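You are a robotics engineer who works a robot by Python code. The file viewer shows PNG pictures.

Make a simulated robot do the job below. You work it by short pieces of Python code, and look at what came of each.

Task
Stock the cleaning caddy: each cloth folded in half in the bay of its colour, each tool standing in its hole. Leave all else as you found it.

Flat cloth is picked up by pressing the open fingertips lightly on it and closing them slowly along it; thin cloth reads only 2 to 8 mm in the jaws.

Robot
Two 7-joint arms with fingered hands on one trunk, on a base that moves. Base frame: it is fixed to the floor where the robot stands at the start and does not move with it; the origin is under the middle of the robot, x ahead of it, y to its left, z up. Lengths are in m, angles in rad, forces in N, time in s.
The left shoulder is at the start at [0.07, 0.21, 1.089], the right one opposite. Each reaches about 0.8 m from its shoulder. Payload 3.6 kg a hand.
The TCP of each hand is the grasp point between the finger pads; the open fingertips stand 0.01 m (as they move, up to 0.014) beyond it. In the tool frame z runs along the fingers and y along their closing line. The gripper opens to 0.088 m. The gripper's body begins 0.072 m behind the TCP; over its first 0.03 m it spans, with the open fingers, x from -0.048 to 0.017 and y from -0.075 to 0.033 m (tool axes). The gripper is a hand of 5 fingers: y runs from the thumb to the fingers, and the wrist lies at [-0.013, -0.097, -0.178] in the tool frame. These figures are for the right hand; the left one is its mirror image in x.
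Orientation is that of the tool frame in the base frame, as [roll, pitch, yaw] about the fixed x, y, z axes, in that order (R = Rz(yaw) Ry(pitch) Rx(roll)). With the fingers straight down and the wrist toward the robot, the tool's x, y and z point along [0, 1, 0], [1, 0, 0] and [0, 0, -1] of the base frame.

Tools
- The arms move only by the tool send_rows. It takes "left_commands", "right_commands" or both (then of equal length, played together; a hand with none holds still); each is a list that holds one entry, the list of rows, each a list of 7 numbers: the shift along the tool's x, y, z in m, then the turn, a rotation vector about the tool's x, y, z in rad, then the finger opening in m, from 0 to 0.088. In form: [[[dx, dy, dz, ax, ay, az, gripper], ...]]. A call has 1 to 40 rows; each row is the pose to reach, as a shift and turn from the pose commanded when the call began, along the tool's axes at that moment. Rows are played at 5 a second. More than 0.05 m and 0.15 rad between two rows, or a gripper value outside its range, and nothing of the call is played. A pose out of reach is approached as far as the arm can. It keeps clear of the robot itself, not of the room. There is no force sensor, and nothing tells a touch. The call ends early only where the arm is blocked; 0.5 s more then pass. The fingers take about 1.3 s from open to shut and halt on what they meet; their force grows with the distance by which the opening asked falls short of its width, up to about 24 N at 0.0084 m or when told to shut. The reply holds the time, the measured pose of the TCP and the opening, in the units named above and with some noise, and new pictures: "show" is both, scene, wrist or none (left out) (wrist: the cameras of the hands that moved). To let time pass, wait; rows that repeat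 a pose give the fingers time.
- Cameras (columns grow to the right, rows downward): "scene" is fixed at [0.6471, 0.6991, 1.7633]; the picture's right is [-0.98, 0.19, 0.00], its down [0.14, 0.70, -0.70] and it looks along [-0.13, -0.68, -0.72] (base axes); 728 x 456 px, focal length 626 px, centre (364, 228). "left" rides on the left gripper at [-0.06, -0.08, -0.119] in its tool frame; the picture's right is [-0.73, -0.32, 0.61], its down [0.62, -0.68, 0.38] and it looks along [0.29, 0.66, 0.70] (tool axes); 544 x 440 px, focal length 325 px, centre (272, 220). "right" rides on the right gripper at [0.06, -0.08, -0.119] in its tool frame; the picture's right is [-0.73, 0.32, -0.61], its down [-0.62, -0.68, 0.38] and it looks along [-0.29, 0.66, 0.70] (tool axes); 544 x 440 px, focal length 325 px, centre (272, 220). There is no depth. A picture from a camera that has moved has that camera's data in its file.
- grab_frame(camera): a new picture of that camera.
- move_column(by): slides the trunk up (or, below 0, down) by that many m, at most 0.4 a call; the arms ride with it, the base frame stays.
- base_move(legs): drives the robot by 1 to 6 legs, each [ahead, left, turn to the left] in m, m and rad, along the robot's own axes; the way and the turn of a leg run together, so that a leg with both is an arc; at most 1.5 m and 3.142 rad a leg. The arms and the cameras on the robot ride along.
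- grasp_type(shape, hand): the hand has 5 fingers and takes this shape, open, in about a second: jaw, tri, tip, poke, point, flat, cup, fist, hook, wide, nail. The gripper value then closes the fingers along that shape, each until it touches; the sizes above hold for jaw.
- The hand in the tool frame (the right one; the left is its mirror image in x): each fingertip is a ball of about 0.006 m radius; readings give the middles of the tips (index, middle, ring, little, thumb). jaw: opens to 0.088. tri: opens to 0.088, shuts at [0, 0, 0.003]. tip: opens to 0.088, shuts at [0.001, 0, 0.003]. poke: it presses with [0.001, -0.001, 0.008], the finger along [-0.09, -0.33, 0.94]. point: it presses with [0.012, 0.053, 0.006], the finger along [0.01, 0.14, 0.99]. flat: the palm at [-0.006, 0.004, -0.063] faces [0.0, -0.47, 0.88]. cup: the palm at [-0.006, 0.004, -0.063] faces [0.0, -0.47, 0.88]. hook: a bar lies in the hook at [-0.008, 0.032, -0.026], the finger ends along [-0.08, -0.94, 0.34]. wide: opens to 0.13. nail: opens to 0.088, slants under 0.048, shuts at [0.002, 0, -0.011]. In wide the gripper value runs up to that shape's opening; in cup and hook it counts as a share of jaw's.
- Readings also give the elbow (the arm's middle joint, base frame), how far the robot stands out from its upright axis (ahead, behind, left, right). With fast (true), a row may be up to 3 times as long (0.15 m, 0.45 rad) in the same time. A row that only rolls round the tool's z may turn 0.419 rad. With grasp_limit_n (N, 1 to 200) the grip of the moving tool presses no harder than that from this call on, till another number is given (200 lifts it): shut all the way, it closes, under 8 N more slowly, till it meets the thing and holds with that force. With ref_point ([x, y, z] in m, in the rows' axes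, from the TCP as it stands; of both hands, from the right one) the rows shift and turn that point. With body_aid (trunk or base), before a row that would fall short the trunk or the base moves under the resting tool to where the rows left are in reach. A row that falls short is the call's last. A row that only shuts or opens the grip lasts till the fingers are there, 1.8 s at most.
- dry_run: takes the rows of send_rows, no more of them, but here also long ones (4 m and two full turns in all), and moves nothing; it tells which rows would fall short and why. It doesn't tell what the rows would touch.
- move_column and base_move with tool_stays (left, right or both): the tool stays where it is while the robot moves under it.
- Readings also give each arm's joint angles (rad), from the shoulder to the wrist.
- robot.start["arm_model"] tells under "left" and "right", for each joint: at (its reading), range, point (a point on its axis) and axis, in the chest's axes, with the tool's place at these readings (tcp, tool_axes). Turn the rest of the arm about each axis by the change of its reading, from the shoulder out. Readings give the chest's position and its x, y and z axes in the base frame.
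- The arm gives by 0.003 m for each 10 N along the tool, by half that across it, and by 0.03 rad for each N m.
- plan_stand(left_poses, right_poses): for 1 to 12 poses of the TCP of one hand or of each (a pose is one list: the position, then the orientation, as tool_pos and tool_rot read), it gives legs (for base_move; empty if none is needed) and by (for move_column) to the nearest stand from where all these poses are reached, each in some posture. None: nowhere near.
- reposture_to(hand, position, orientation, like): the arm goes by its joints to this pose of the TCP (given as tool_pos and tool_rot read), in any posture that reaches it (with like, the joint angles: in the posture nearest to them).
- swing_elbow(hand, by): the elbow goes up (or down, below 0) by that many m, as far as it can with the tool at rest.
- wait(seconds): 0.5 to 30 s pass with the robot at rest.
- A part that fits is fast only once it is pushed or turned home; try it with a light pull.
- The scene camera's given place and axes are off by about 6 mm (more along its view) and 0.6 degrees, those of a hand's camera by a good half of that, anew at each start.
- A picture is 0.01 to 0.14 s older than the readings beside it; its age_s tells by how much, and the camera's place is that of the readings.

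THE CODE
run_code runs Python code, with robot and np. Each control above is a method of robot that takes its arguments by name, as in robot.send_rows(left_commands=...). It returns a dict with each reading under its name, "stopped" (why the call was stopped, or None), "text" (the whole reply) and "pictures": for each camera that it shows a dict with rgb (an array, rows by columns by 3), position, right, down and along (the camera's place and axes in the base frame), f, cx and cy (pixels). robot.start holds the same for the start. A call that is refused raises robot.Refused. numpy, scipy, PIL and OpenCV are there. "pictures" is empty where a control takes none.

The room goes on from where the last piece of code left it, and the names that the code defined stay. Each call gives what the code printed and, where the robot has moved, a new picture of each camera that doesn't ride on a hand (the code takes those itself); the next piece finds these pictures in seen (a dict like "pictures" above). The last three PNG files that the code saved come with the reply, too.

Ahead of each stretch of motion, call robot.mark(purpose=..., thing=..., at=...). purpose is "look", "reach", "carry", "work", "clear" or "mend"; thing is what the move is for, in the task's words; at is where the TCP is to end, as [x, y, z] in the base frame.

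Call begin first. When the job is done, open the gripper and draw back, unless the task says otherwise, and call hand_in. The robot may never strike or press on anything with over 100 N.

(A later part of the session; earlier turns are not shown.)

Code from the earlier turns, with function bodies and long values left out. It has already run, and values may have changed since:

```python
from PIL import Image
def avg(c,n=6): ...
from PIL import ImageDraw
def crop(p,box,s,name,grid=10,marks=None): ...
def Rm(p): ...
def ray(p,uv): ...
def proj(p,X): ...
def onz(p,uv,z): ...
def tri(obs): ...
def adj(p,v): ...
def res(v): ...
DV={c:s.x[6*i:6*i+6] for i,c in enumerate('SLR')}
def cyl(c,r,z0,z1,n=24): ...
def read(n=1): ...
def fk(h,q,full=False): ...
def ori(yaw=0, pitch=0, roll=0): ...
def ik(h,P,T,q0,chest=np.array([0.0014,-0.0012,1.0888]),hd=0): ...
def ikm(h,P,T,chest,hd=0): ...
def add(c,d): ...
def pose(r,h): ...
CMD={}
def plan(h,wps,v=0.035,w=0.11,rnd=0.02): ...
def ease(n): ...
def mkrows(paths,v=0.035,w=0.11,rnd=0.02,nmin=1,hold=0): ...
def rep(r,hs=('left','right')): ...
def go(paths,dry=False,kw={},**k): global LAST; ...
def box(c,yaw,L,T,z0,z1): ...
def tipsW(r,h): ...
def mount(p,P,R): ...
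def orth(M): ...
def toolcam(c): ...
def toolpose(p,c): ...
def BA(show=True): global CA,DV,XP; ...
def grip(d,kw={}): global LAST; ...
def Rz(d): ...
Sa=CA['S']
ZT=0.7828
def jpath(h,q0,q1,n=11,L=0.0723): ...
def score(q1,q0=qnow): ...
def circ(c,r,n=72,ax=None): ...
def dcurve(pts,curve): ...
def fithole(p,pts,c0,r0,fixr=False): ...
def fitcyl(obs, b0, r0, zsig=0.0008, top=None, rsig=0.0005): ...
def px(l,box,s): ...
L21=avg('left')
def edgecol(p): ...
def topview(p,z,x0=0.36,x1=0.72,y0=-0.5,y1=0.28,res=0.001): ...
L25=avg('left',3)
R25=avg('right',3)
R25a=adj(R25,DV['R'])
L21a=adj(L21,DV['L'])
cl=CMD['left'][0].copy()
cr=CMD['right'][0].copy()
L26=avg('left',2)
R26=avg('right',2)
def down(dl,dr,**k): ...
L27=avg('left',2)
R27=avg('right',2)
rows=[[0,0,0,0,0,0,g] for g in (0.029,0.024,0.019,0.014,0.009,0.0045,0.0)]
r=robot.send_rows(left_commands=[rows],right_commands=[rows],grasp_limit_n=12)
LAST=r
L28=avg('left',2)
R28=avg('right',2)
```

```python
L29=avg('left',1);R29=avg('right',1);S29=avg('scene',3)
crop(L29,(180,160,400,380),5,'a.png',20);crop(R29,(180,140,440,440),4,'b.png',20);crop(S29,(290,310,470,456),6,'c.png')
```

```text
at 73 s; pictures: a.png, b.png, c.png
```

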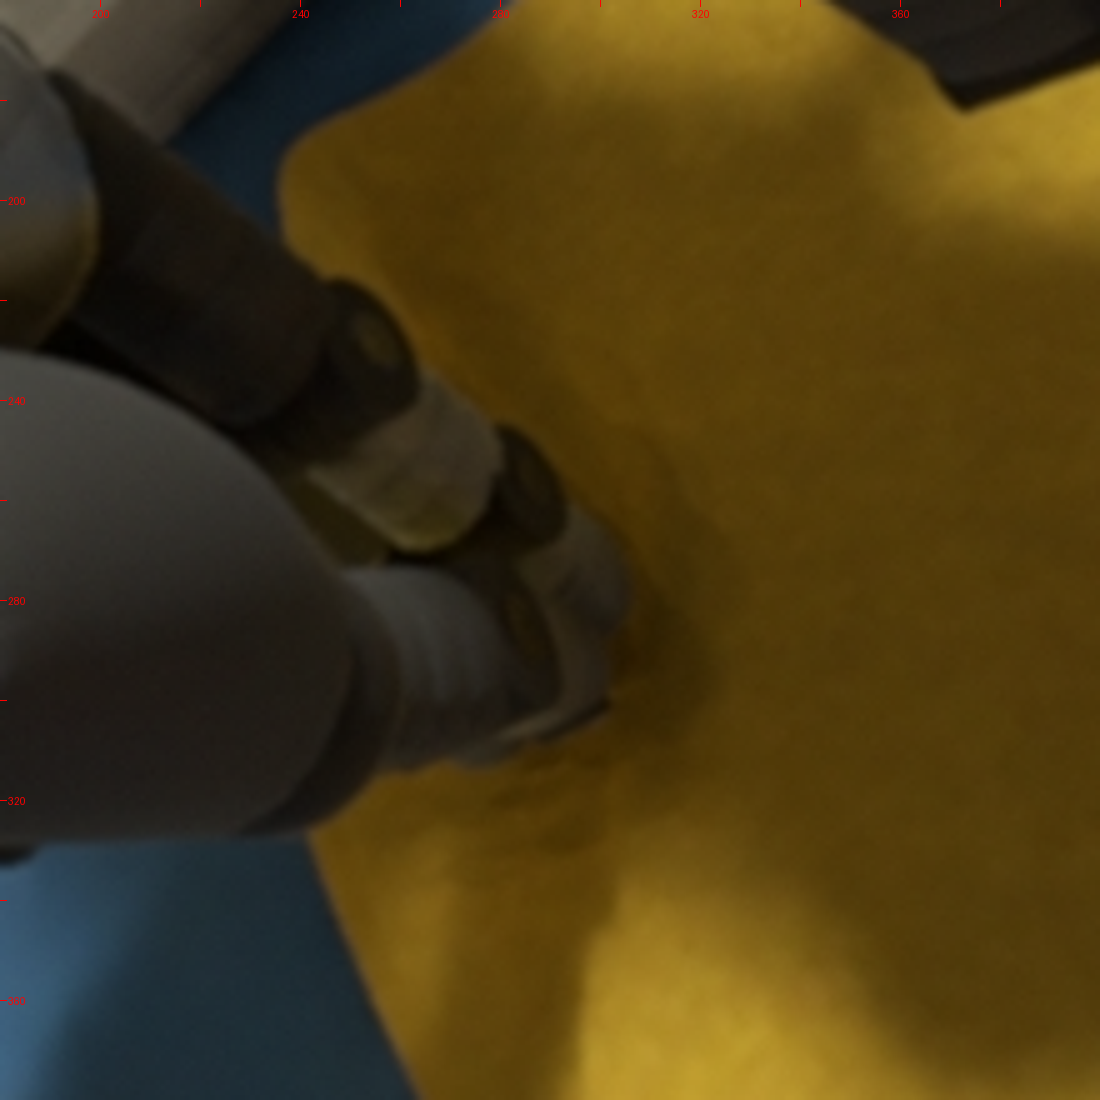

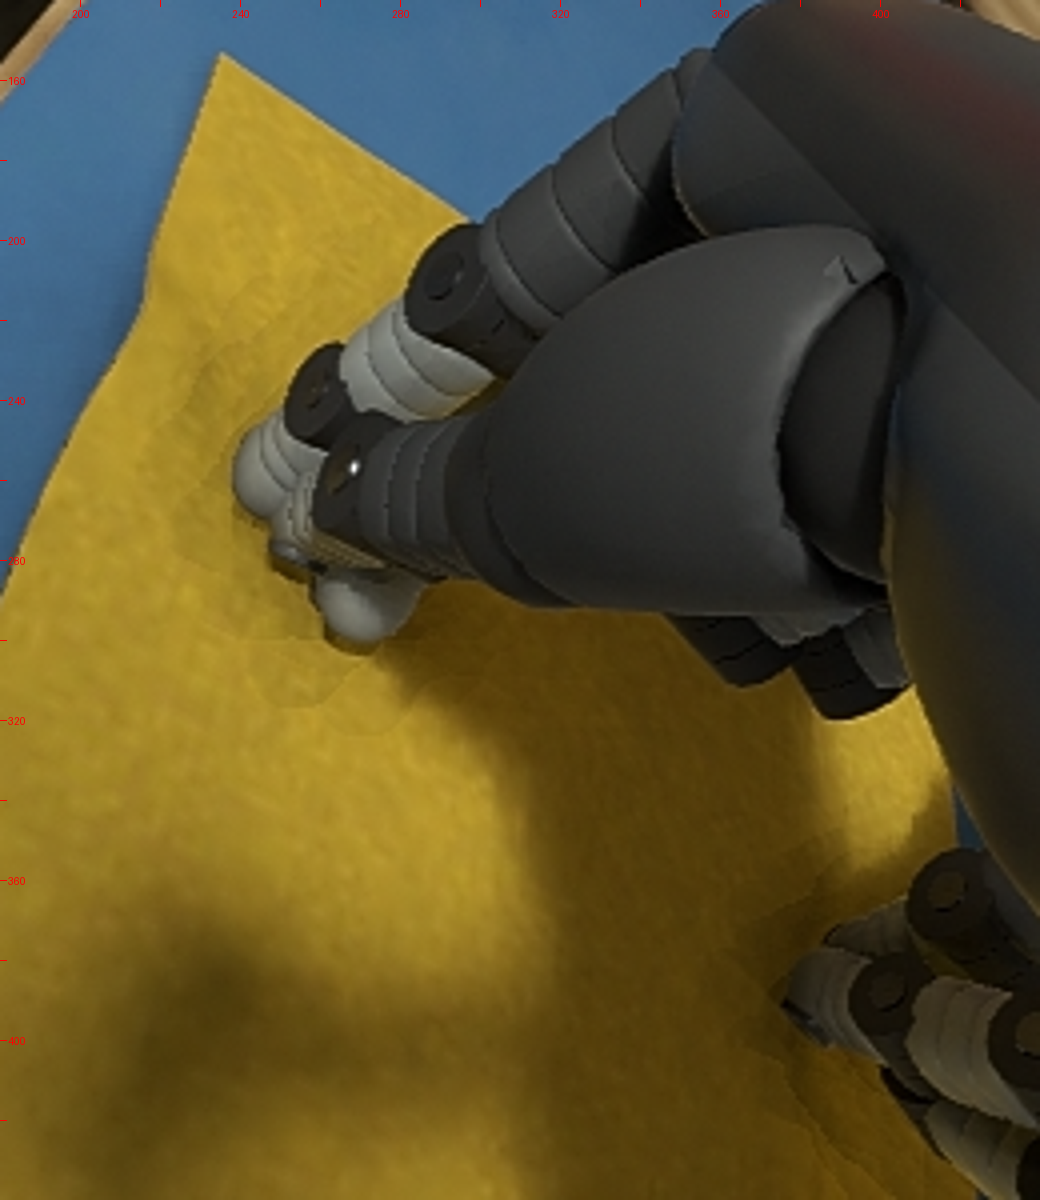

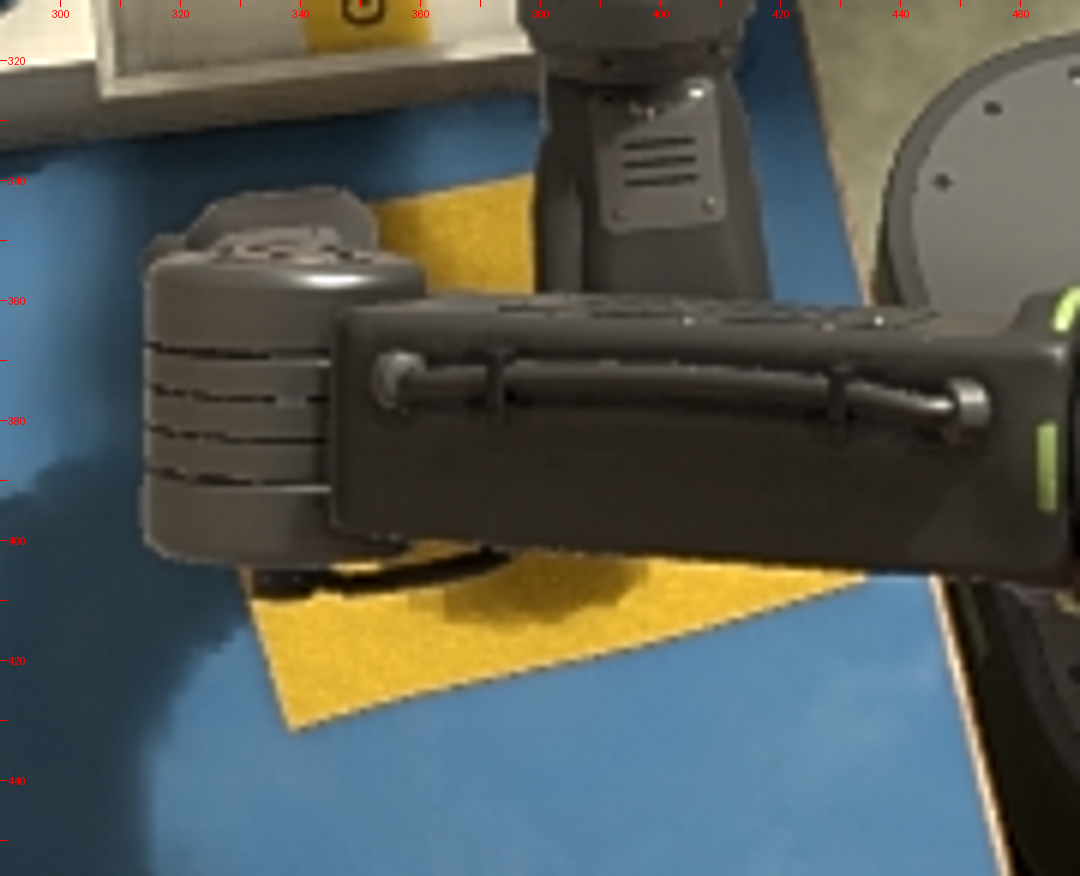

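```python
cl=CMD['left'][0].copy();cr=CMD['right'][0].copy()
robot.mark(purpose='mend',thing='yellow cloth',at=[float(x) for x in cr+[0,0,0.025]])
r=go({'left':[(cl+[0,0,0.012],),(cl+[0,0,0.026],None,0.066)],'right':[(cr+[0,0,0.012],),(cr+[0,0,0.025],None,0.066)]},v=0.008,rnd=0.001)
L30=avg('left',2);R30=avg('right',2);S30=avg('scene',3)
crop(L30,(0,0,544,440),2,'a.png',20);crop(R30,(0,0,544,440),2,'b.png',20);crop(S30,(290,310,470,456),6,'c.png')
```

```text
t 75.2 stopped None []
left [0.5759 0.1389 0.8155] err mm [-0.6 -1.1  2. ] rot [-0.005  0.    -0.004] grip 0.0598 q [1.482, 0.888, -1.744, 1.33, 2.239, -1.154, -1.436]
   tips [[-0.0074, 0.036, 0.0038], [0.007, 0.0357, 0.0033], [0.0205, -0.0068, -0.0471], [0.0307, -0.0071, -0.0521], [-0.0001, -0.0356, 0.0025]]
right [0.4686 0.1498 0.8132] err mm [-1.4  0.5 -0.3] rot [-0.001 -0.003 -0.002] grip 0.0569 q [1.3, -0.166, -1.562, 1.246, 1.353, -0.89, -0.094]
   tips [[0.0077, 0.0365, 0.0037], [-0.0071, 0.0357, 0.0031], [-0.0209, -0.006, -0.0459], [-0.0299, -0.0056, -0.0518], [0.0004, -0.0362, 0.0031]]
at 75 s; pictures: scene, a.png, b.png, c.png
```

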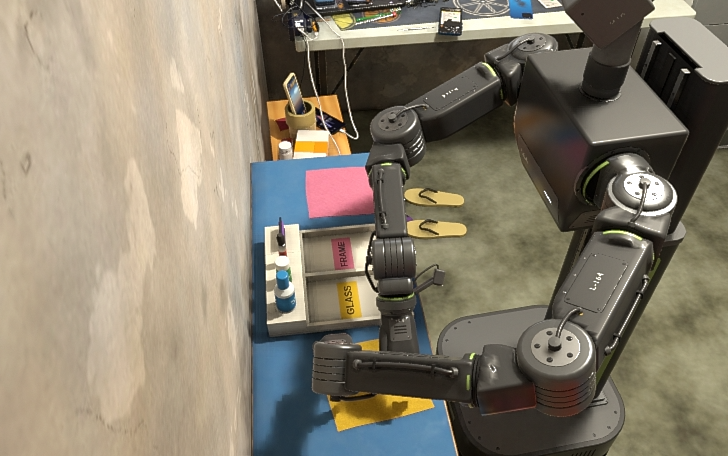

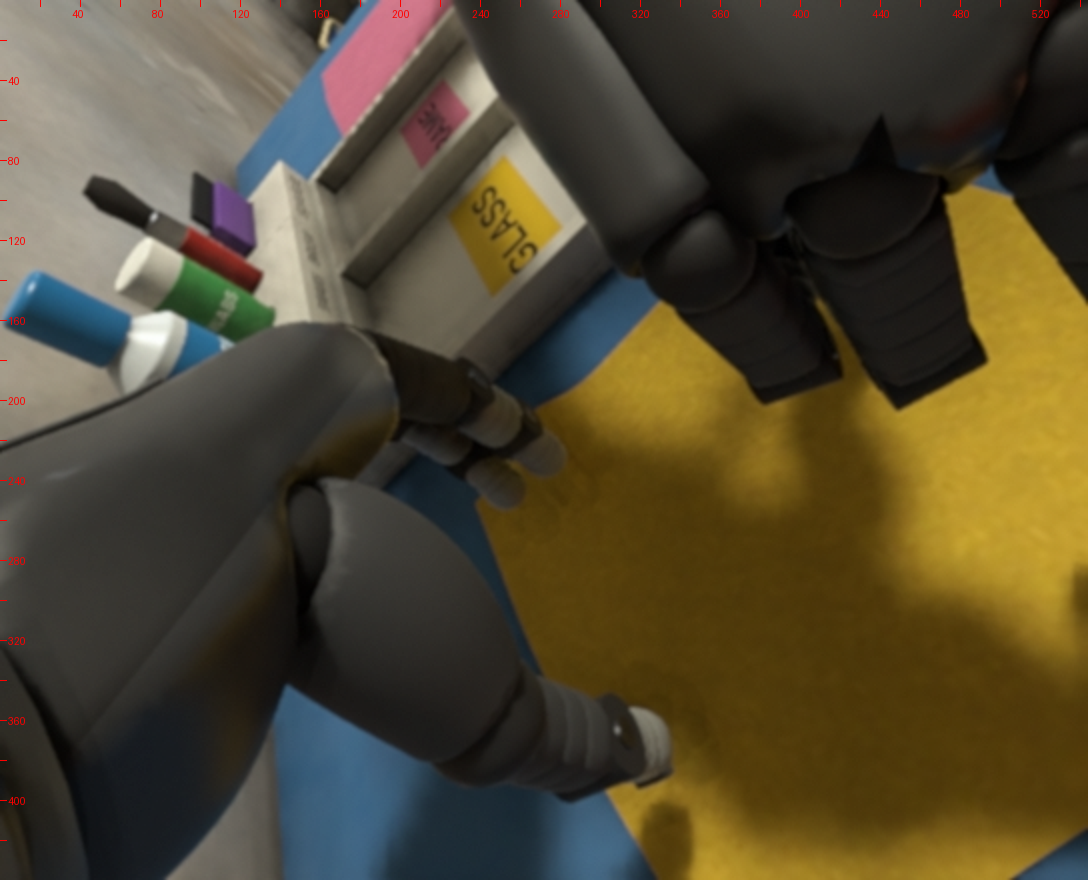

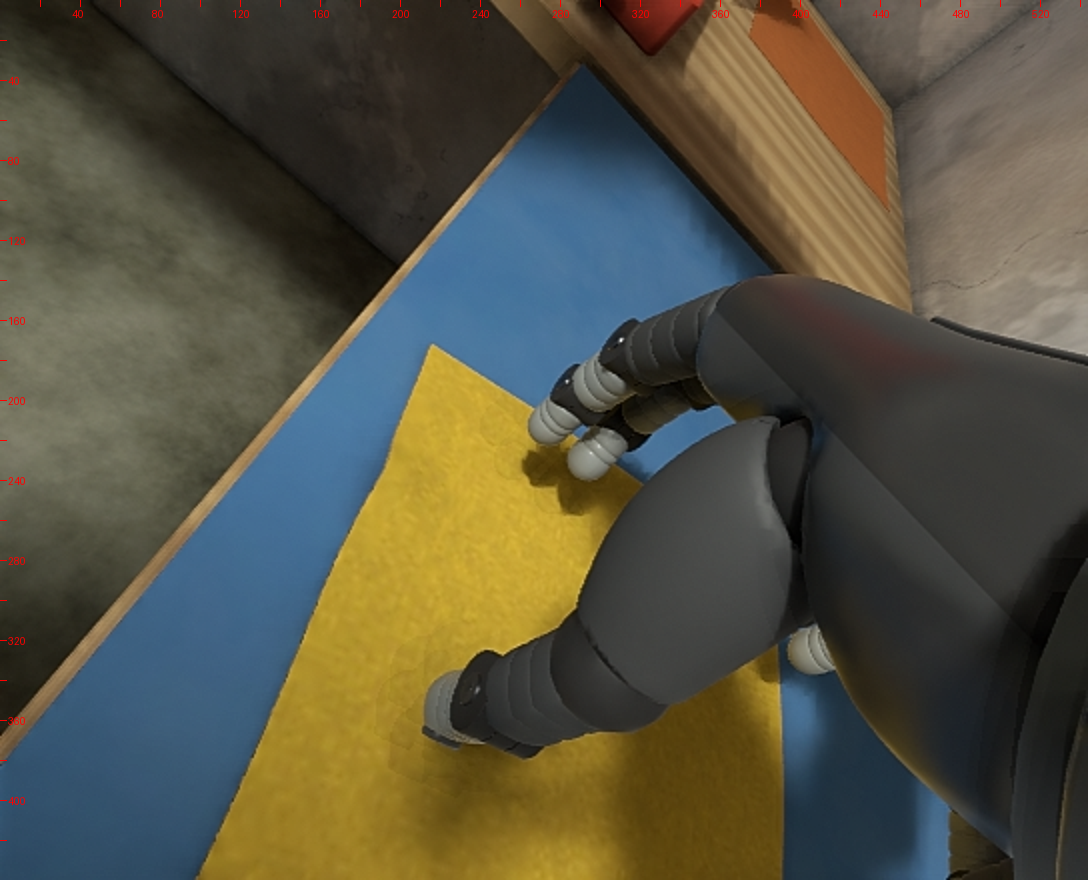

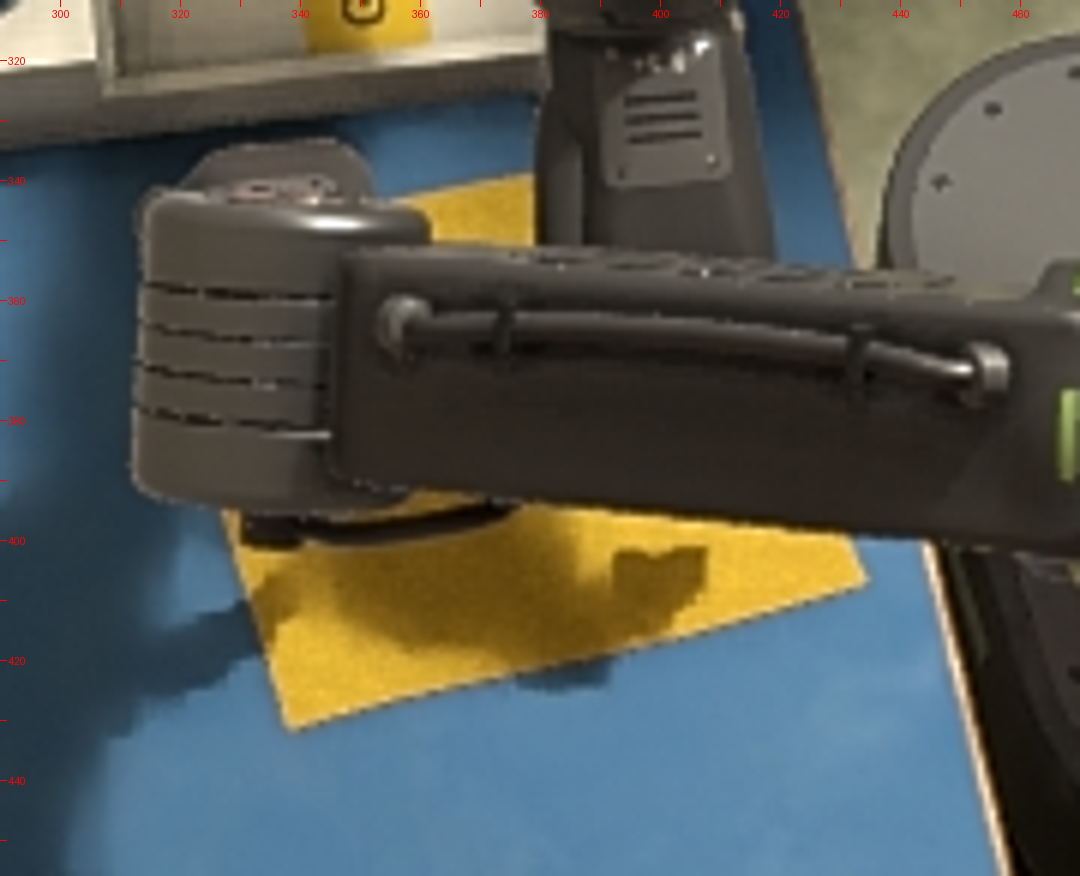

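```python
def tv3(ps,z,name,box=(0.38,0.66,0.0,0.28),s=2,marks=None):
    ims=[]
    for p in ps:
        im,xs,ys=topview(p,z,*box,res=0.001/s);im=Image.fromarray(im);d=ImageDraw.Draw(im)
        for x in np.arange(np.ceil(box[0]*50)/50,box[1],0.02):
            Y=(box[1]-x)*1000*s;d.line([(0,Y),(8,Y)],fill=(255,0,0));d.text((10,Y-5),'%.2f'%x,fill=(255,0,0))
        for y in np.arange(np.ceil(box[2]*50)/50,box[3],0.02):
            X=(box[3]-y)*1000*s;d.line([(X,0),(X,8)],fill=(255,0,0));d.text((X-12,10),'%.2f'%y,fill=(255,0,0))
        if marks is not None:
            for m in marks:
                X=(box[3]-m[1])*1000*s;Y=(box[1]-m[0])*1000*s;d.line([(X-4,Y),(X+4,Y)],fill=(0,255,0));d.line([(X,Y-4),(X,Y+4)],fill=(0,255,0))
        ims.append(np.array(im))
    Image.fromarray(np.concatenate(ims,1)).save(name)
L30=avg('left',2);R30=avg('right',2)
tv3([adj(S30,DV['S']),adj(L30,DV['L']),adj(R30,DV['R'])],ZT+.001,'a.png')
print(onz(Sa,(338,432),ZT+.001),onz(Sa,(434.5,407),ZT+.001),onz(adj(R30,DV['R']),(216,172),ZT+.001))
```

```text
[0.5993 0.2256 0.7838] [0.4319 0.2127 0.7838] [0.4325 0.2123 0.7838]
at 75 s; pictures: a.png
```

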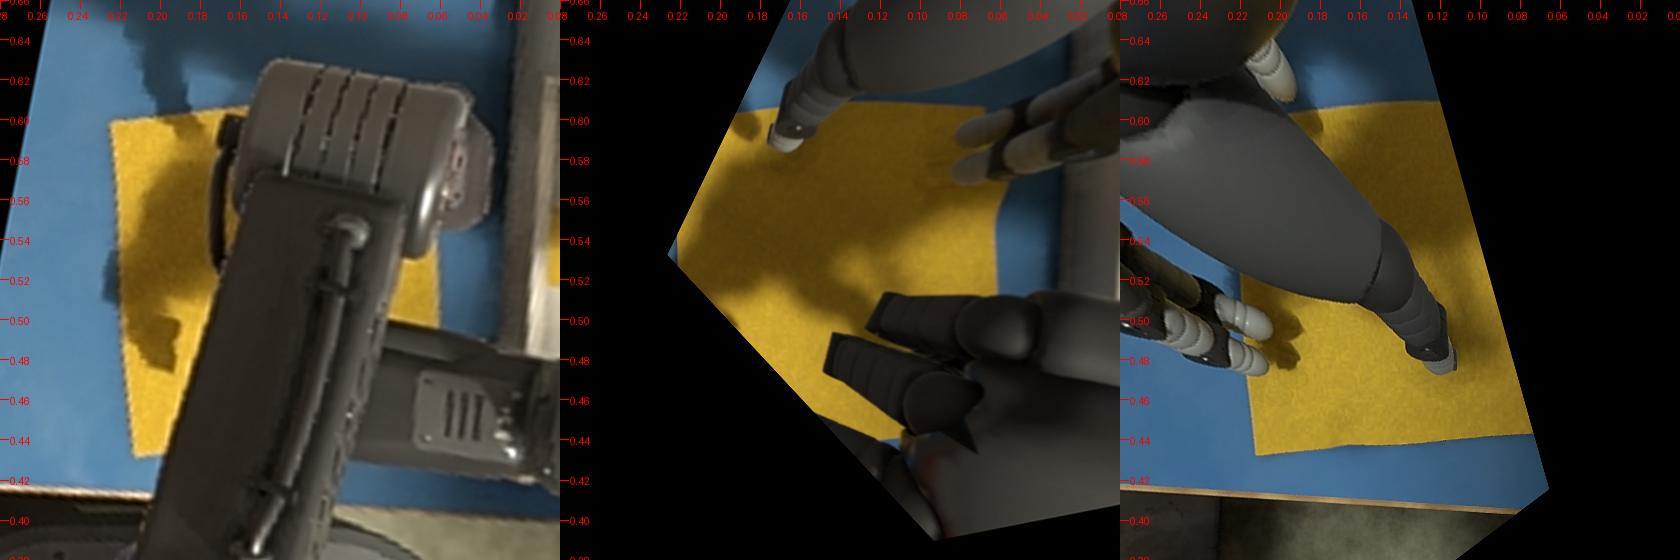

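```python
tl=np.array([0.575,0.1445,0.7865]);tr=np.array([0.4705,0.1372,0.787])
robot.mark(purpose='mend',thing='yellow cloth',at=[float(x) for x in tr])
r=go({'left':[(tl+[0,0,0.016],ori(4.4-90,0.5),0.07),(tl,)],'right':[(tr+[0,0,0.016],ori(4.4+90,0.8),0.07),(tr,)]},v=0.008,w=0.06,rnd=0.004)
L31=avg('left',1);R31=avg('right',1)
robot.mark(purpose='work',thing='yellow cloth',at=[float(x) for x in tr])
def close(gs,hs=('left','right'),dz=None,**kw):
    global LAST
    rows=[[0,0,0 if dz is None else -dz[i],0,0,0,g] for i,g in enumerate(gs)]
    r=robot.send_rows(**{h+'_commands':[rows] for h in hs},**kw)
    for h in hs:
        CMD[h][2]=gs[-1]
        if dz is not None: CMD[h][0]=CMD[h][0]+CMD[h][1]@np.array([0,0,-dz[-1]])
    LAST=r;rep(r,hs);return r
r=close([0.065,0.06,0.055],grasp_limit_n=200)
L32=avg('left',1);R32=avg('right',1);S32=avg('scene',2)
def side(ps,name,box=(0,0,544,440),s=1.5):
    ims=[np.array(Image.fromarray(p['rgb']).crop(box).resize((int((box[2]-box[0])*s),int((box[3]-box[1])*s)),Image.BICUBIC)) for p in ps]
    Image.fromarray(np.concatenate(ims,1)).save(name)
side([L31,L32],'a.png');side([R31,R32],'b.png');tv3([adj(S32,DV['S']),adj(L32,DV['L']),adj(R32,DV['R'])],ZT+.001,'c.png')
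```

```text
t 77.2 stopped None []
left [0.574  0.1425 0.7906] err mm [-1.  -2.   4.1] rot [-0.003 -0.004 -0.003] grip 0.0714 q [1.424, 0.929, -1.744, 1.37, 2.21, -1.007, -1.335]
   tips [[-0.008, 0.0406, 0.0032], [0.0066, 0.0401, 0.003], [0.0205, -0.0068, -0.0471], [0.0307, -0.0071, -0.0521], [0.0019, -0.042, 0.0033]]
right [0.4688 0.1378 0.7909] err mm [-1.7  0.6  3.9] rot [-0.    -0.001 -0.004] grip 0.0695 q [1.229, -0.147, -1.536, 1.185, 1.464, -0.899, -0.401]
   tips [[0.0067, 0.039, 0.0034], [-0.0073, 0.0408, 0.0022], [-0.0209, -0.006, -0.0459], [-0.0299, -0.0056, -0.0518], [-0.0003, -0.042, 0.0027]]
t 79.4 stopped None []
left [0.5738 0.1448 0.7903] err mm [-1.2  0.3  3.8] rot [ 0.001 -0.006 -0.004] grip 0.0524 q [1.428, 0.93, -1.745, 1.372, 2.206, -1.009, -1.332]
   tips [[-0.0073, 0.0298, 0.0027], [0.0069, 0.0289, 0.0024], [0.0201, -0.0055, -0.0475], [0.0316, -0.0065, -0.0529], [-0.0002, -0.0349, 0.0035]]
right [0.4689 0.1383 0.7914] err mm [-1.6  1.1  4.4] rot [-0.    -0.003 -0.004] grip 0.0289 q [1.23, -0.147, -1.536, 1.187, 1.463, -0.899, -0.4]
   tips [[0.0069, 0.0209, 0.003], [-0.0069, 0.0189, 0.0027], [-0.0208, -0.0051, -0.0479], [-0.0296, -0.005, -0.0527], [0.0, -0.0198, 0.0024]]
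at 80 s; pictures: scene, a.png, b.png, c.png
```

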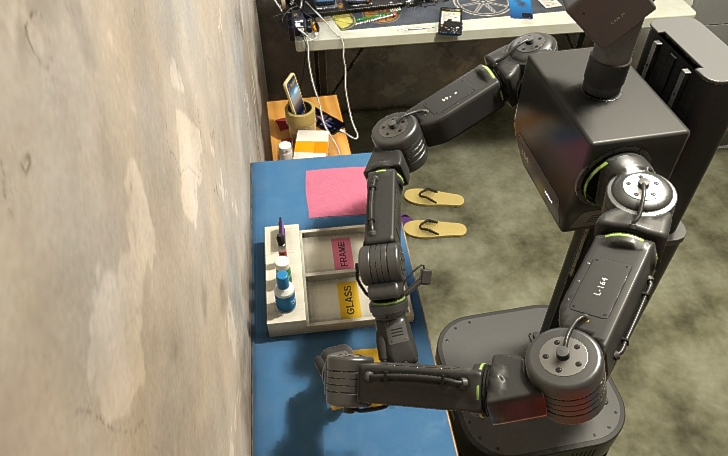

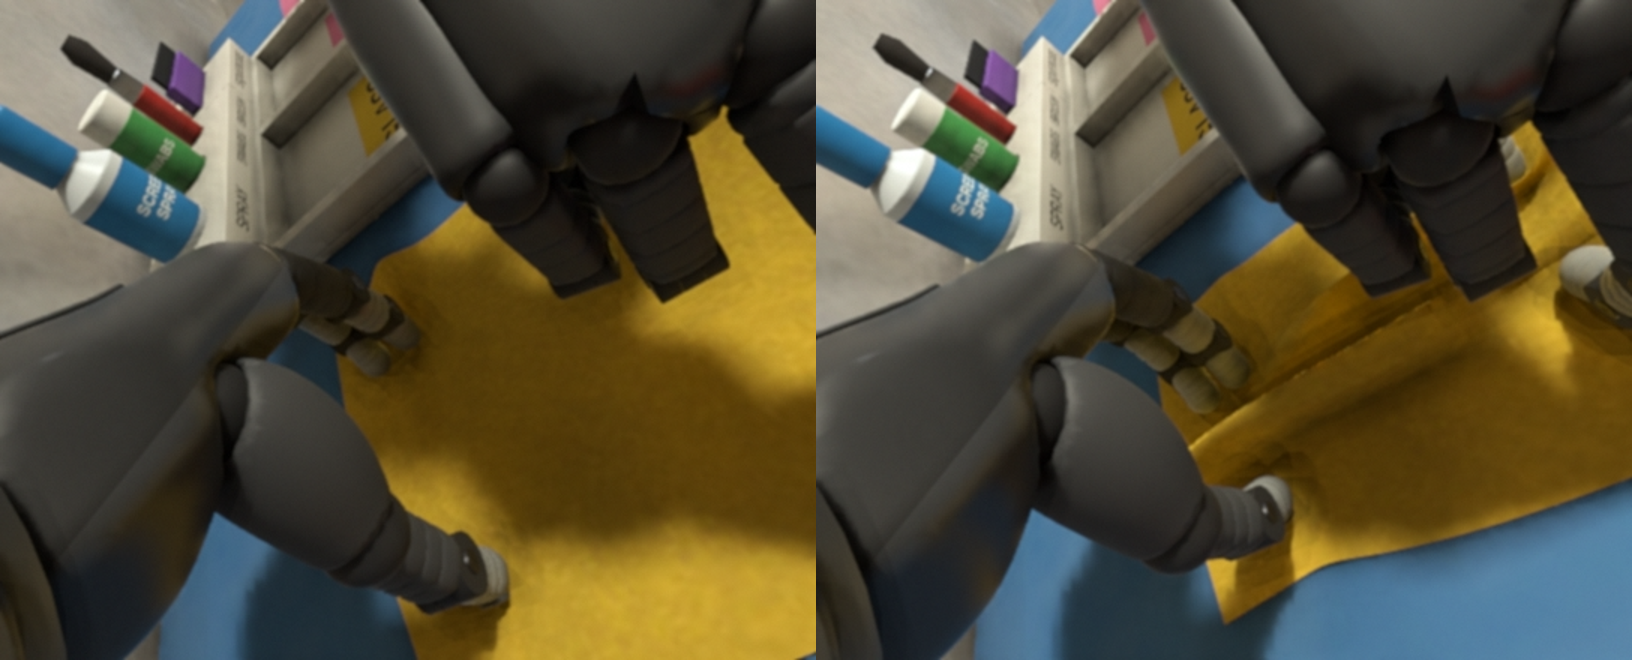

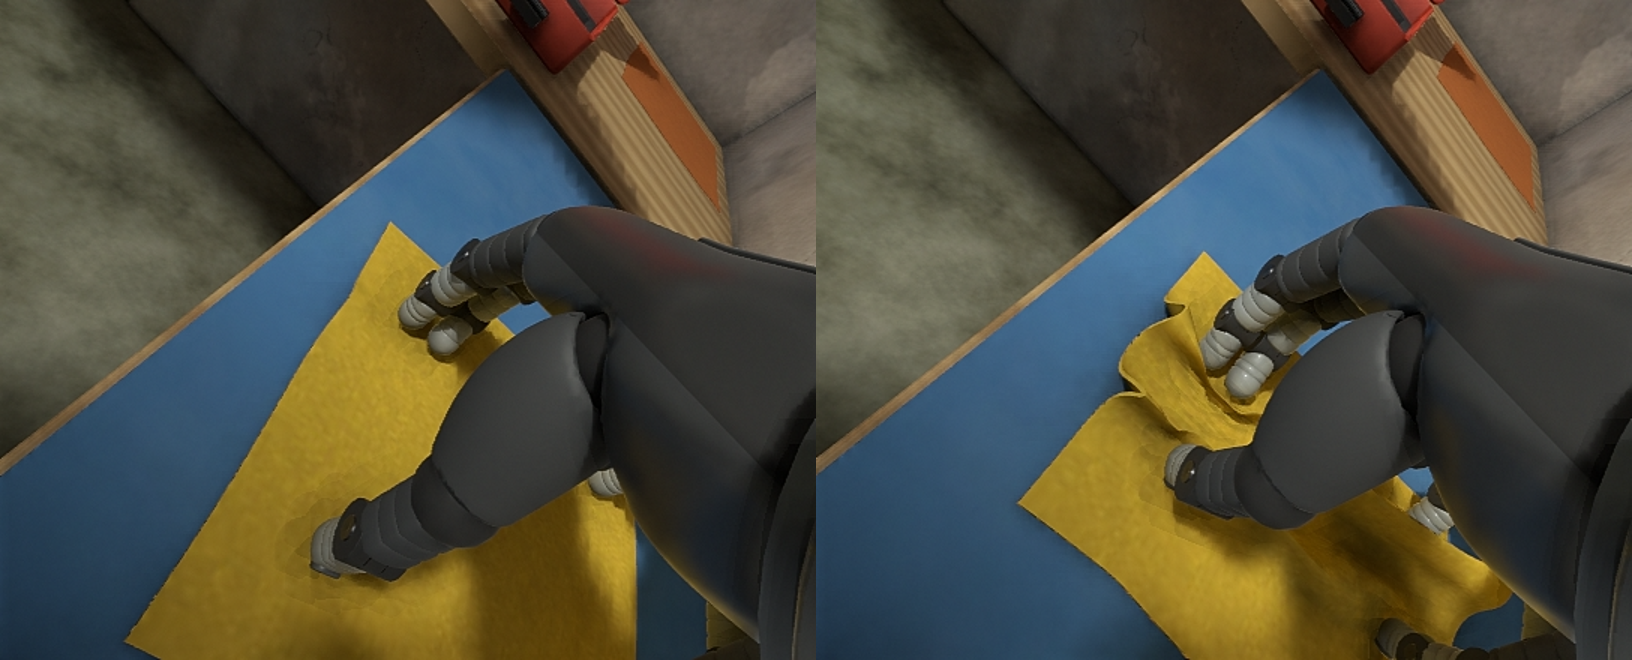

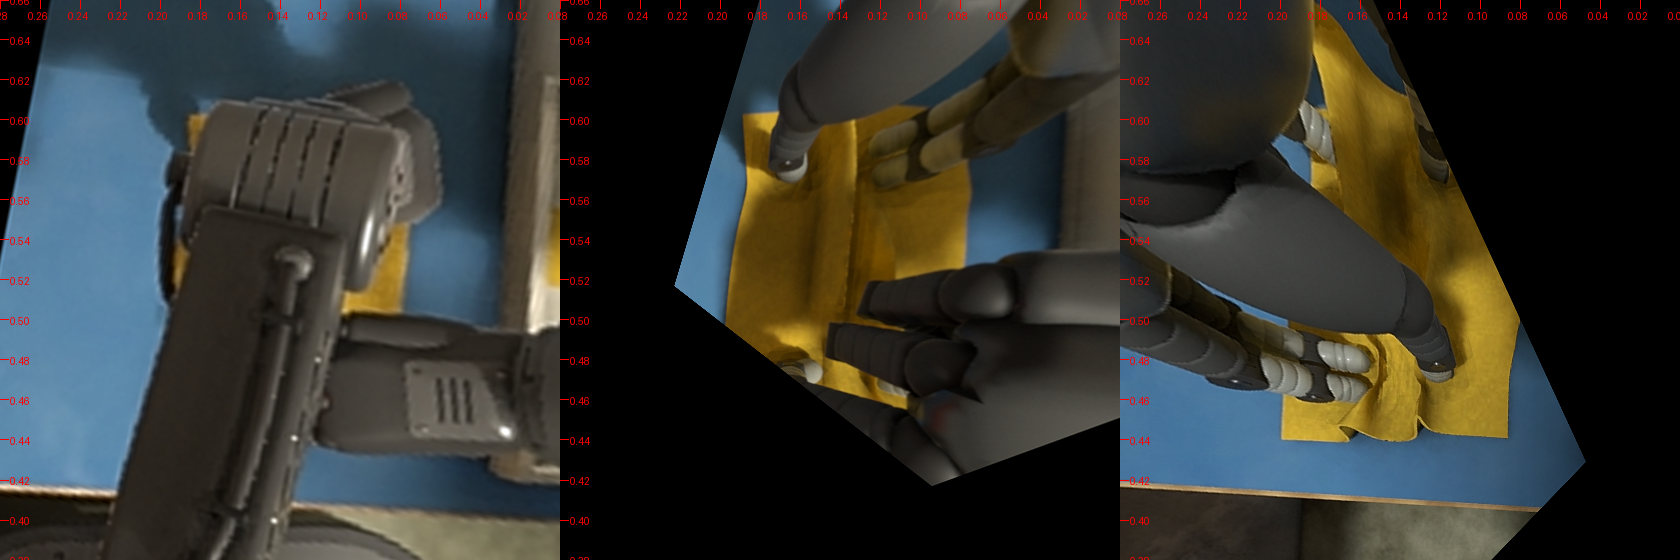

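```python
L33=avg('left',1);R33=avg('right',1)
crop(L33,(150,120,544,440),3,'a.png',20);crop(R33,(110,140,544,440),3,'b.png',20)
print(robot.dry_run(left_commands=[[[0,0,0,0,0,0,0.05]]],right_commands=[[[0,0,0,0,0,0,0.05]]])['text'])
```

```text
every row is in reach
left fingertips at the last pose, as now bent (base frame): [[0.569, 0.121, 0.784], [0.583, 0.123, 0.785], [0.594, 0.152, 0.837], [0.603, 0.154, 0.842], [0.572, 0.163, 0.786]]
right fingertips at the last pose, as now bent (base frame): [[0.462, 0.158, 0.784], [0.476, 0.157, 0.784], [0.492, 0.133, 0.835], [0.501, 0.133, 0.84], [0.472, 0.118, 0.785]]
at 80 s; pictures: scene, a.png, b.png
```

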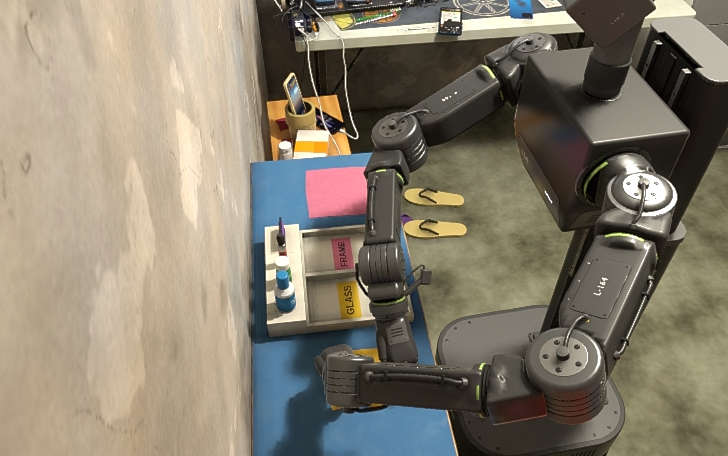

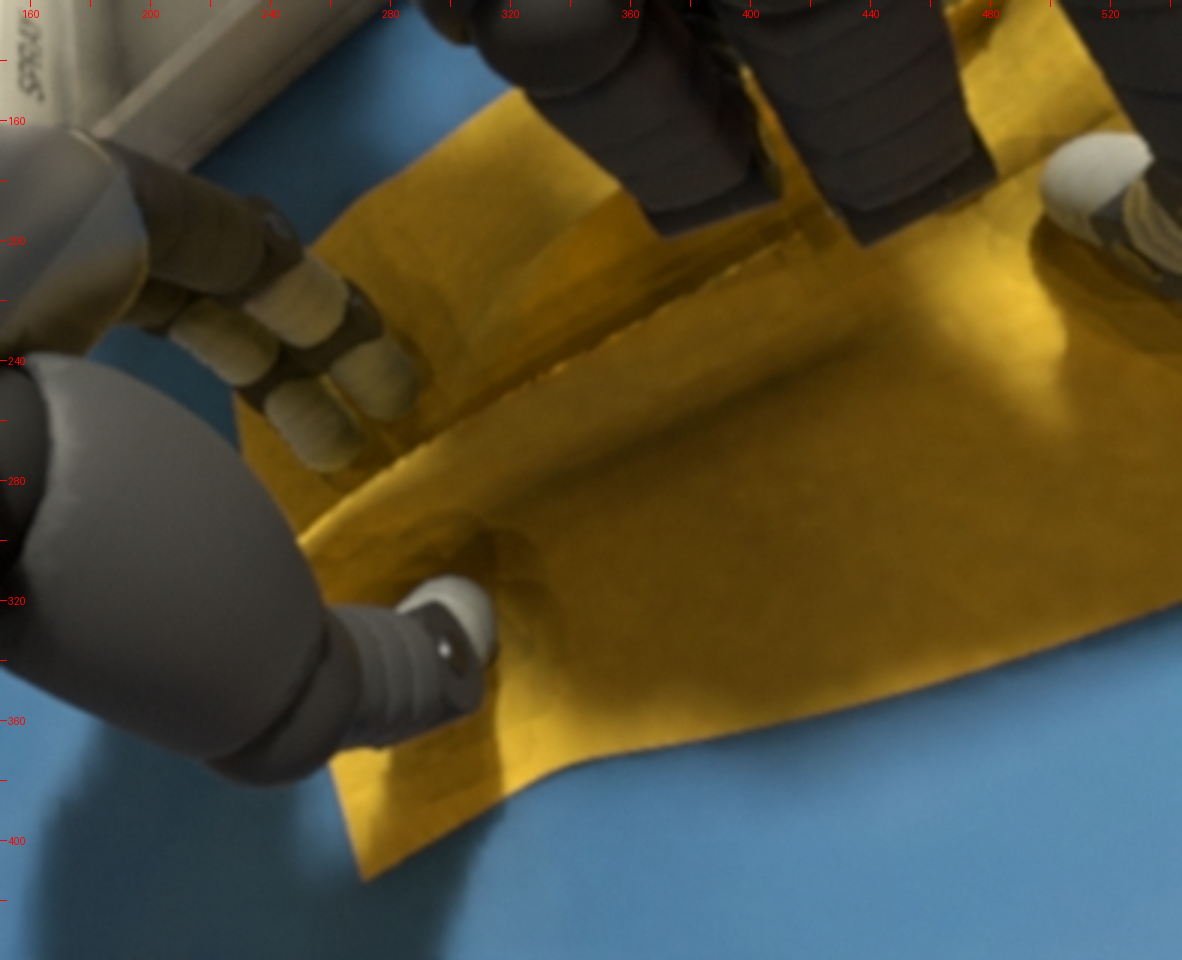

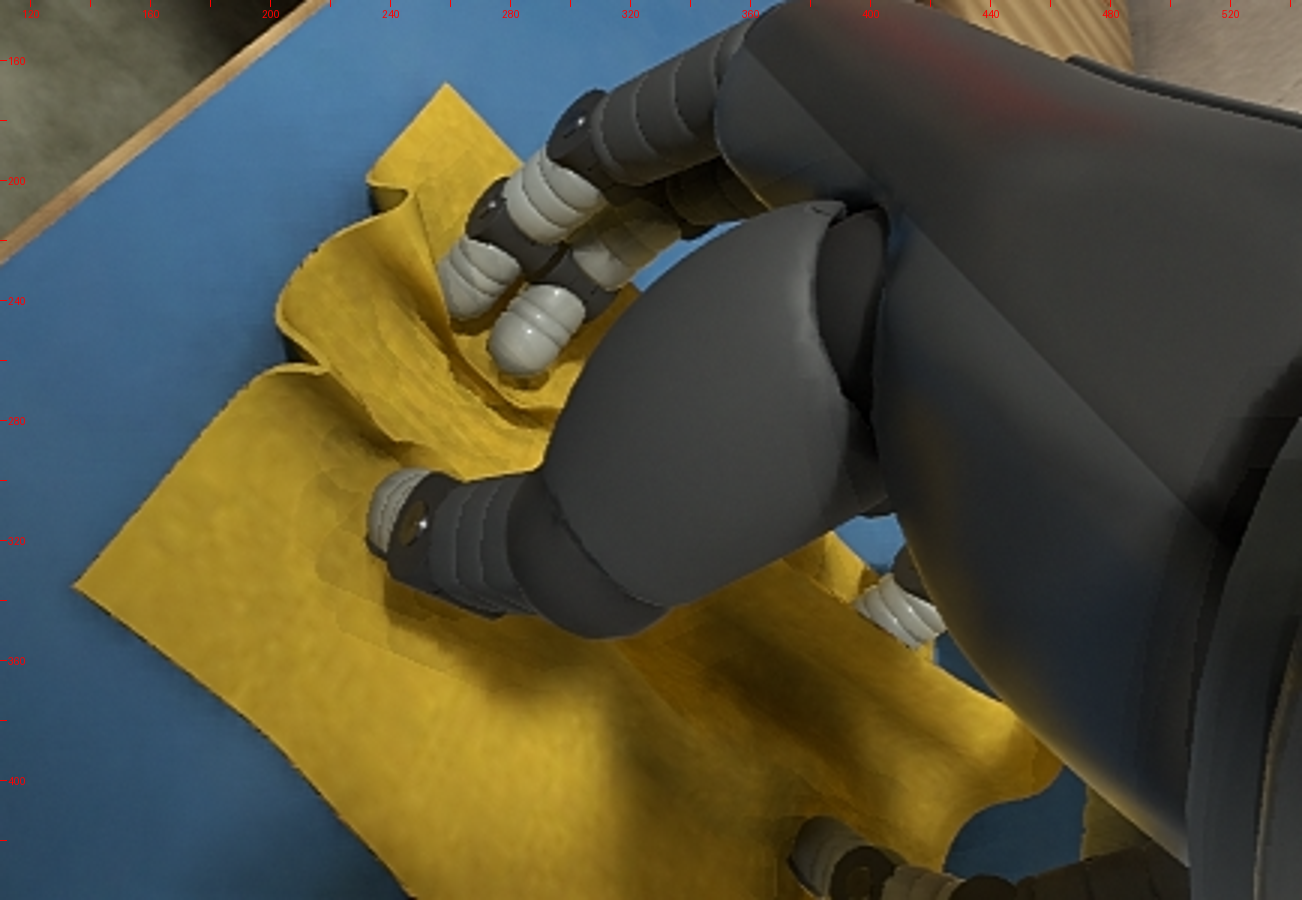

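```python
R33a=adj(R33,DV['R']);L33a=adj(L33,DV['L'])
def onx(p,uv,x):
    d=ray(p,uv);return p['position']+d*(x-p['position'][0])/d[0]
pts=px([(445,83),(368,180),(408,193),(380,215),(310,250),(278,310),(295,345),(330,370),(275,366),(240,390),(73,587)],(110,140),3)
print(onz(R33a,pts[0],0.783),onz(R33a,pts[-1],0.783))
for x in (0.4415,0.444): print(np.array([onx(R33a,u,x) for u in pts])[:,1:].T)
pts=px([(1000,705),(1062,768),(1040,795),(985,805),(955,830),(943,870)],(110,140),3)
print(np.array([onx(R33a,u,0.606) for u in pts])[:,1:].T)
print(onz(L33a,(271.5,413.5),0.783))
```

```text
[0.4405 0.2    0.783 ] [0.4413 0.0865 0.783 ]
[[0.2069 0.1752 0.1466 0.1462 0.1572 0.1362 0.1172 0.1044 0.1146 0.1141 0.0868]
 [0.7772 0.7738 0.8085 0.8015 0.7697 0.7804 0.8054 0.8259 0.803  0.7938 0.782 ]]
[[0.2245 0.1893 0.1575 0.157  0.1692 0.1458 0.1247 0.1105 0.1219 0.1213 0.0909]
 [0.7624 0.7586 0.7972 0.7894 0.754  0.7659 0.7938 0.8166 0.791  0.7808 0.7677]]
[[0.1661 0.153  0.1481 0.1462 0.1415 0.1342]
 [0.7991 0.811  0.8067 0.7961 0.7902 0.7881]]
[0.6019 0.1873 0.783 ]
at 80 s; pictures: none, as the robot has not moved
```

```python
r=close([0.02,0.012,0.005,0.0],dz=[0.001,0.002,0.003,0.003],grasp_limit_n=200)
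L34=avg('left',1);R34=avg('right',1)
crop(L34,(150,120,544,440),3,'a.png',20);crop(R34,(110,140,544,440),3,'b.png',20)
```

```text
t 81.6 stopped None []
left [0.5747 0.1431 0.7897] err mm [-0.3 -1.4  0.2] rot [-0.002 -0.004 -0.004] grip 0.0033 q [1.428, 0.932, -1.745, 1.377, 2.206, -1.009, -1.33]
   tips [[-0.0134, 0.0086, 0.0031], [0.0078, -0.0008, -0.0001], [0.0209, -0.0042, -0.0552], [0.0311, -0.0049, -0.0587], [-0.0054, -0.0003, -0.0022]]
right [0.4709 0.1361 0.7916] err mm [ 0.4 -1.1  1.6] rot [-0.    -0.001 -0.004] grip 0.0043 q [1.232, -0.14, -1.534, 1.197, 1.461, -0.901, -0.394]
   tips [[0.0109, 0.0049, 0.0014], [-0.0073, 0.0057, 0.0011], [-0.0211, -0.0031, -0.0549], [-0.0306, -0.0045, -0.0588], [0.0026, -0.0021, -0.0001]]
at 83 s; pictures: scene, a.png, b.png
```

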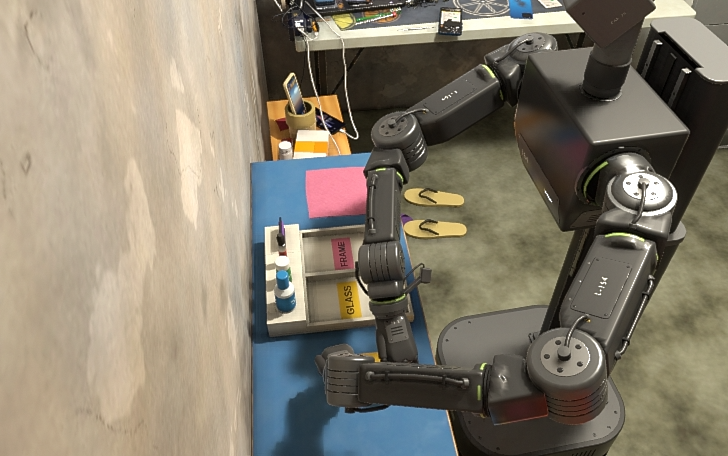

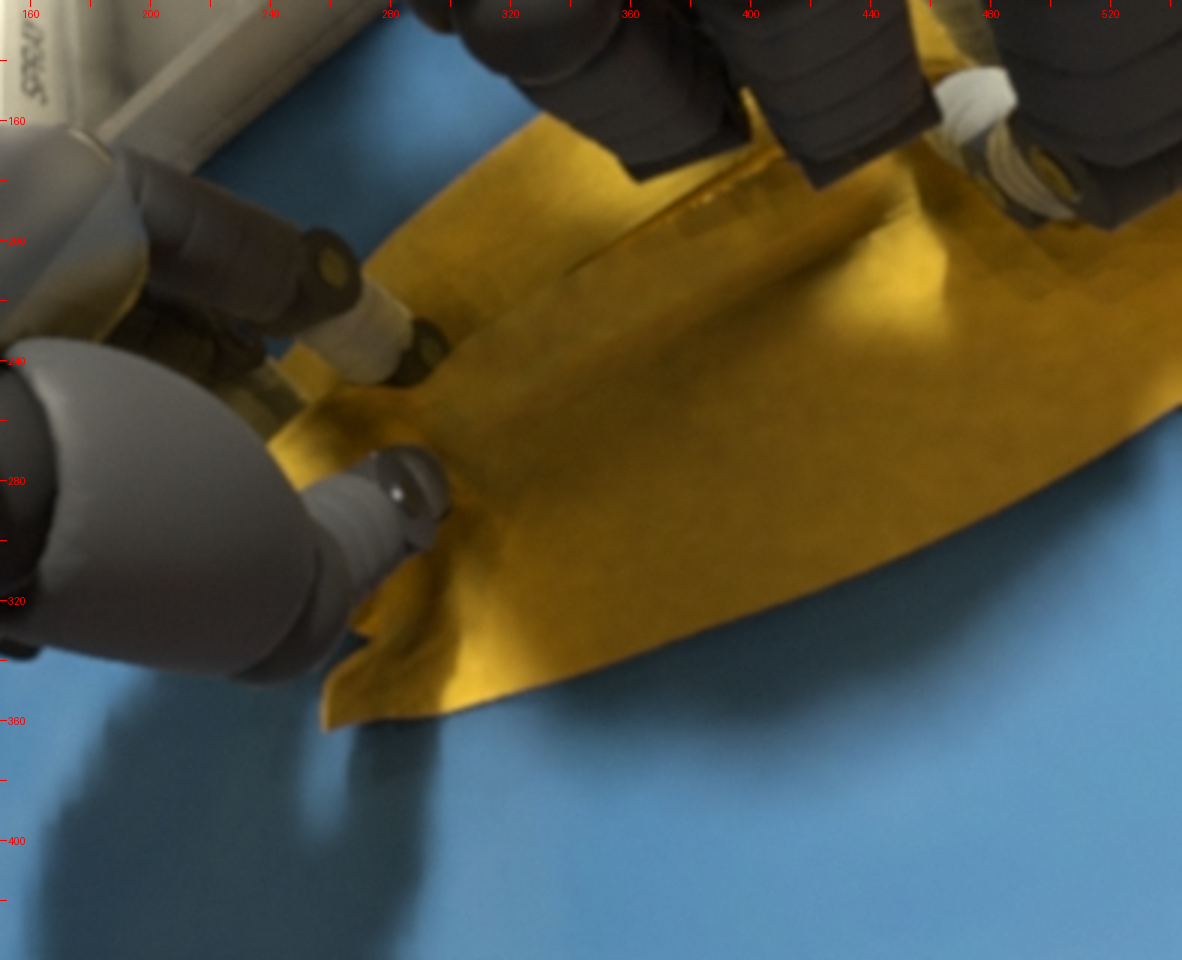

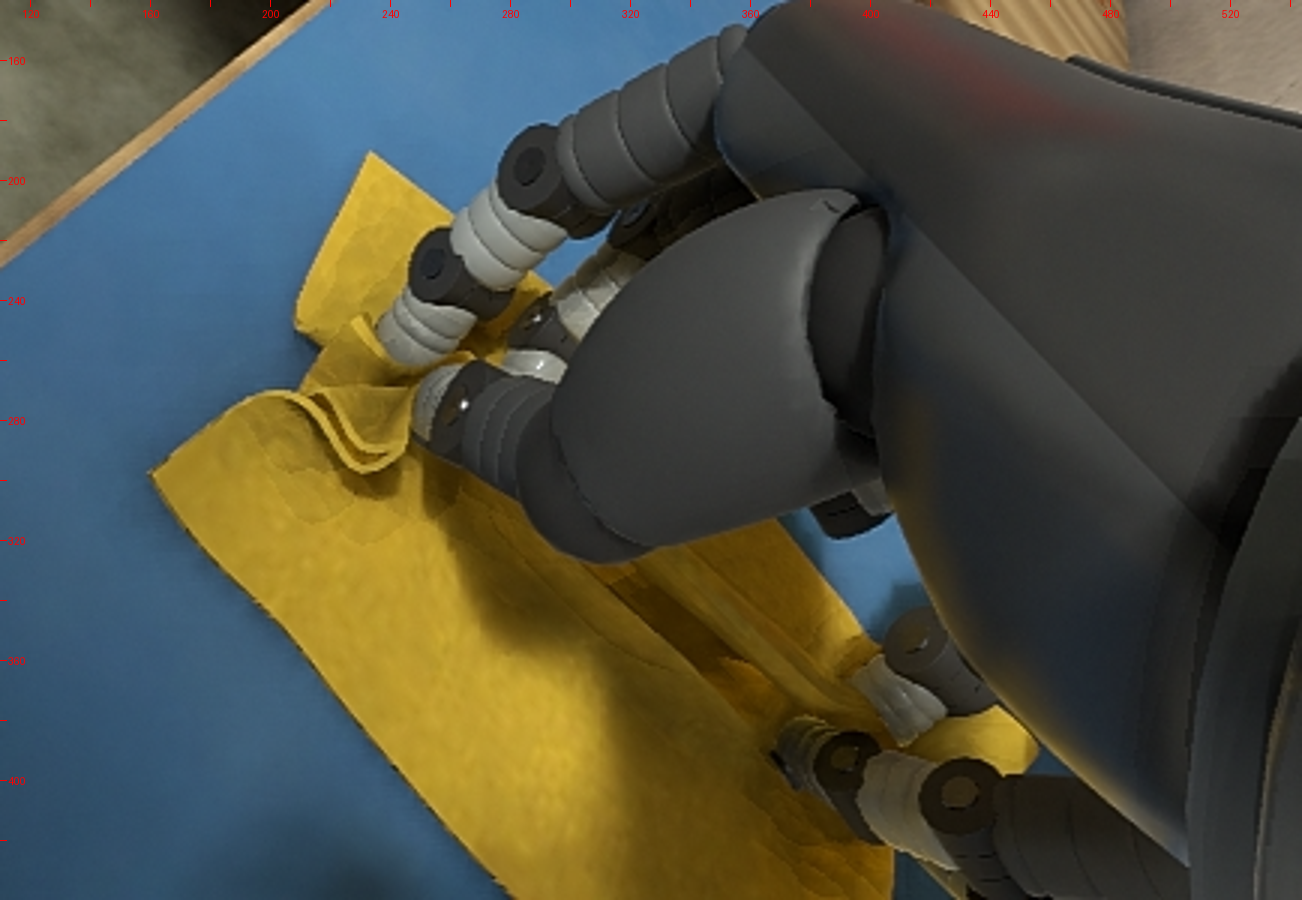

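```python
robot.mark(purpose='mend',thing='yellow cloth',at=[float(x) for x in CMD['right'][0]])
r=close([0.008,0.018,0.028,0.038,0.048,0.058,0.068],dz=[-0.002]+[-0.003]*6)
L35=avg('left',1);R35=avg('right',1);S35=avg('scene',2)
side([L35,R35],'a.png');tv3([adj(S35,DV['S']),adj(L35,DV['L']),adj(R35,DV['R'])],ZT+.001,'c.png')
```

```text
t 88.5 stopped None []
left [0.5744 0.1432 0.7896] err mm [-0.6 -1.3  3.1] rot [ 0.003 -0.006 -0.004] grip 0.0629 q [1.426, 0.93, -1.744, 1.374, 2.203, -1.009, -1.332]
   tips [[-0.0068, 0.0358, 0.0033], [0.0075, 0.0325, 0.0032], [0.0211, -0.0059, -0.0514], [0.0297, -0.0074, -0.0558], [-0.0002, -0.0383, 0.0034]]
right [0.47   0.1356 0.7894] err mm [-0.5 -1.6  2.4] rot [-0.007 -0.002 -0.004] grip 0.0508 q [1.232, -0.145, -1.536, 1.189, 1.463, -0.906, -0.396]
   tips [[0.0067, 0.0309, 0.0032], [-0.0071, 0.0281, 0.0037], [-0.0202, -0.0064, -0.051], [-0.0306, -0.0082, -0.0568], [0.0003, -0.0331, 0.003]]
at 88 s; pictures: scene, a.png, c.png
```

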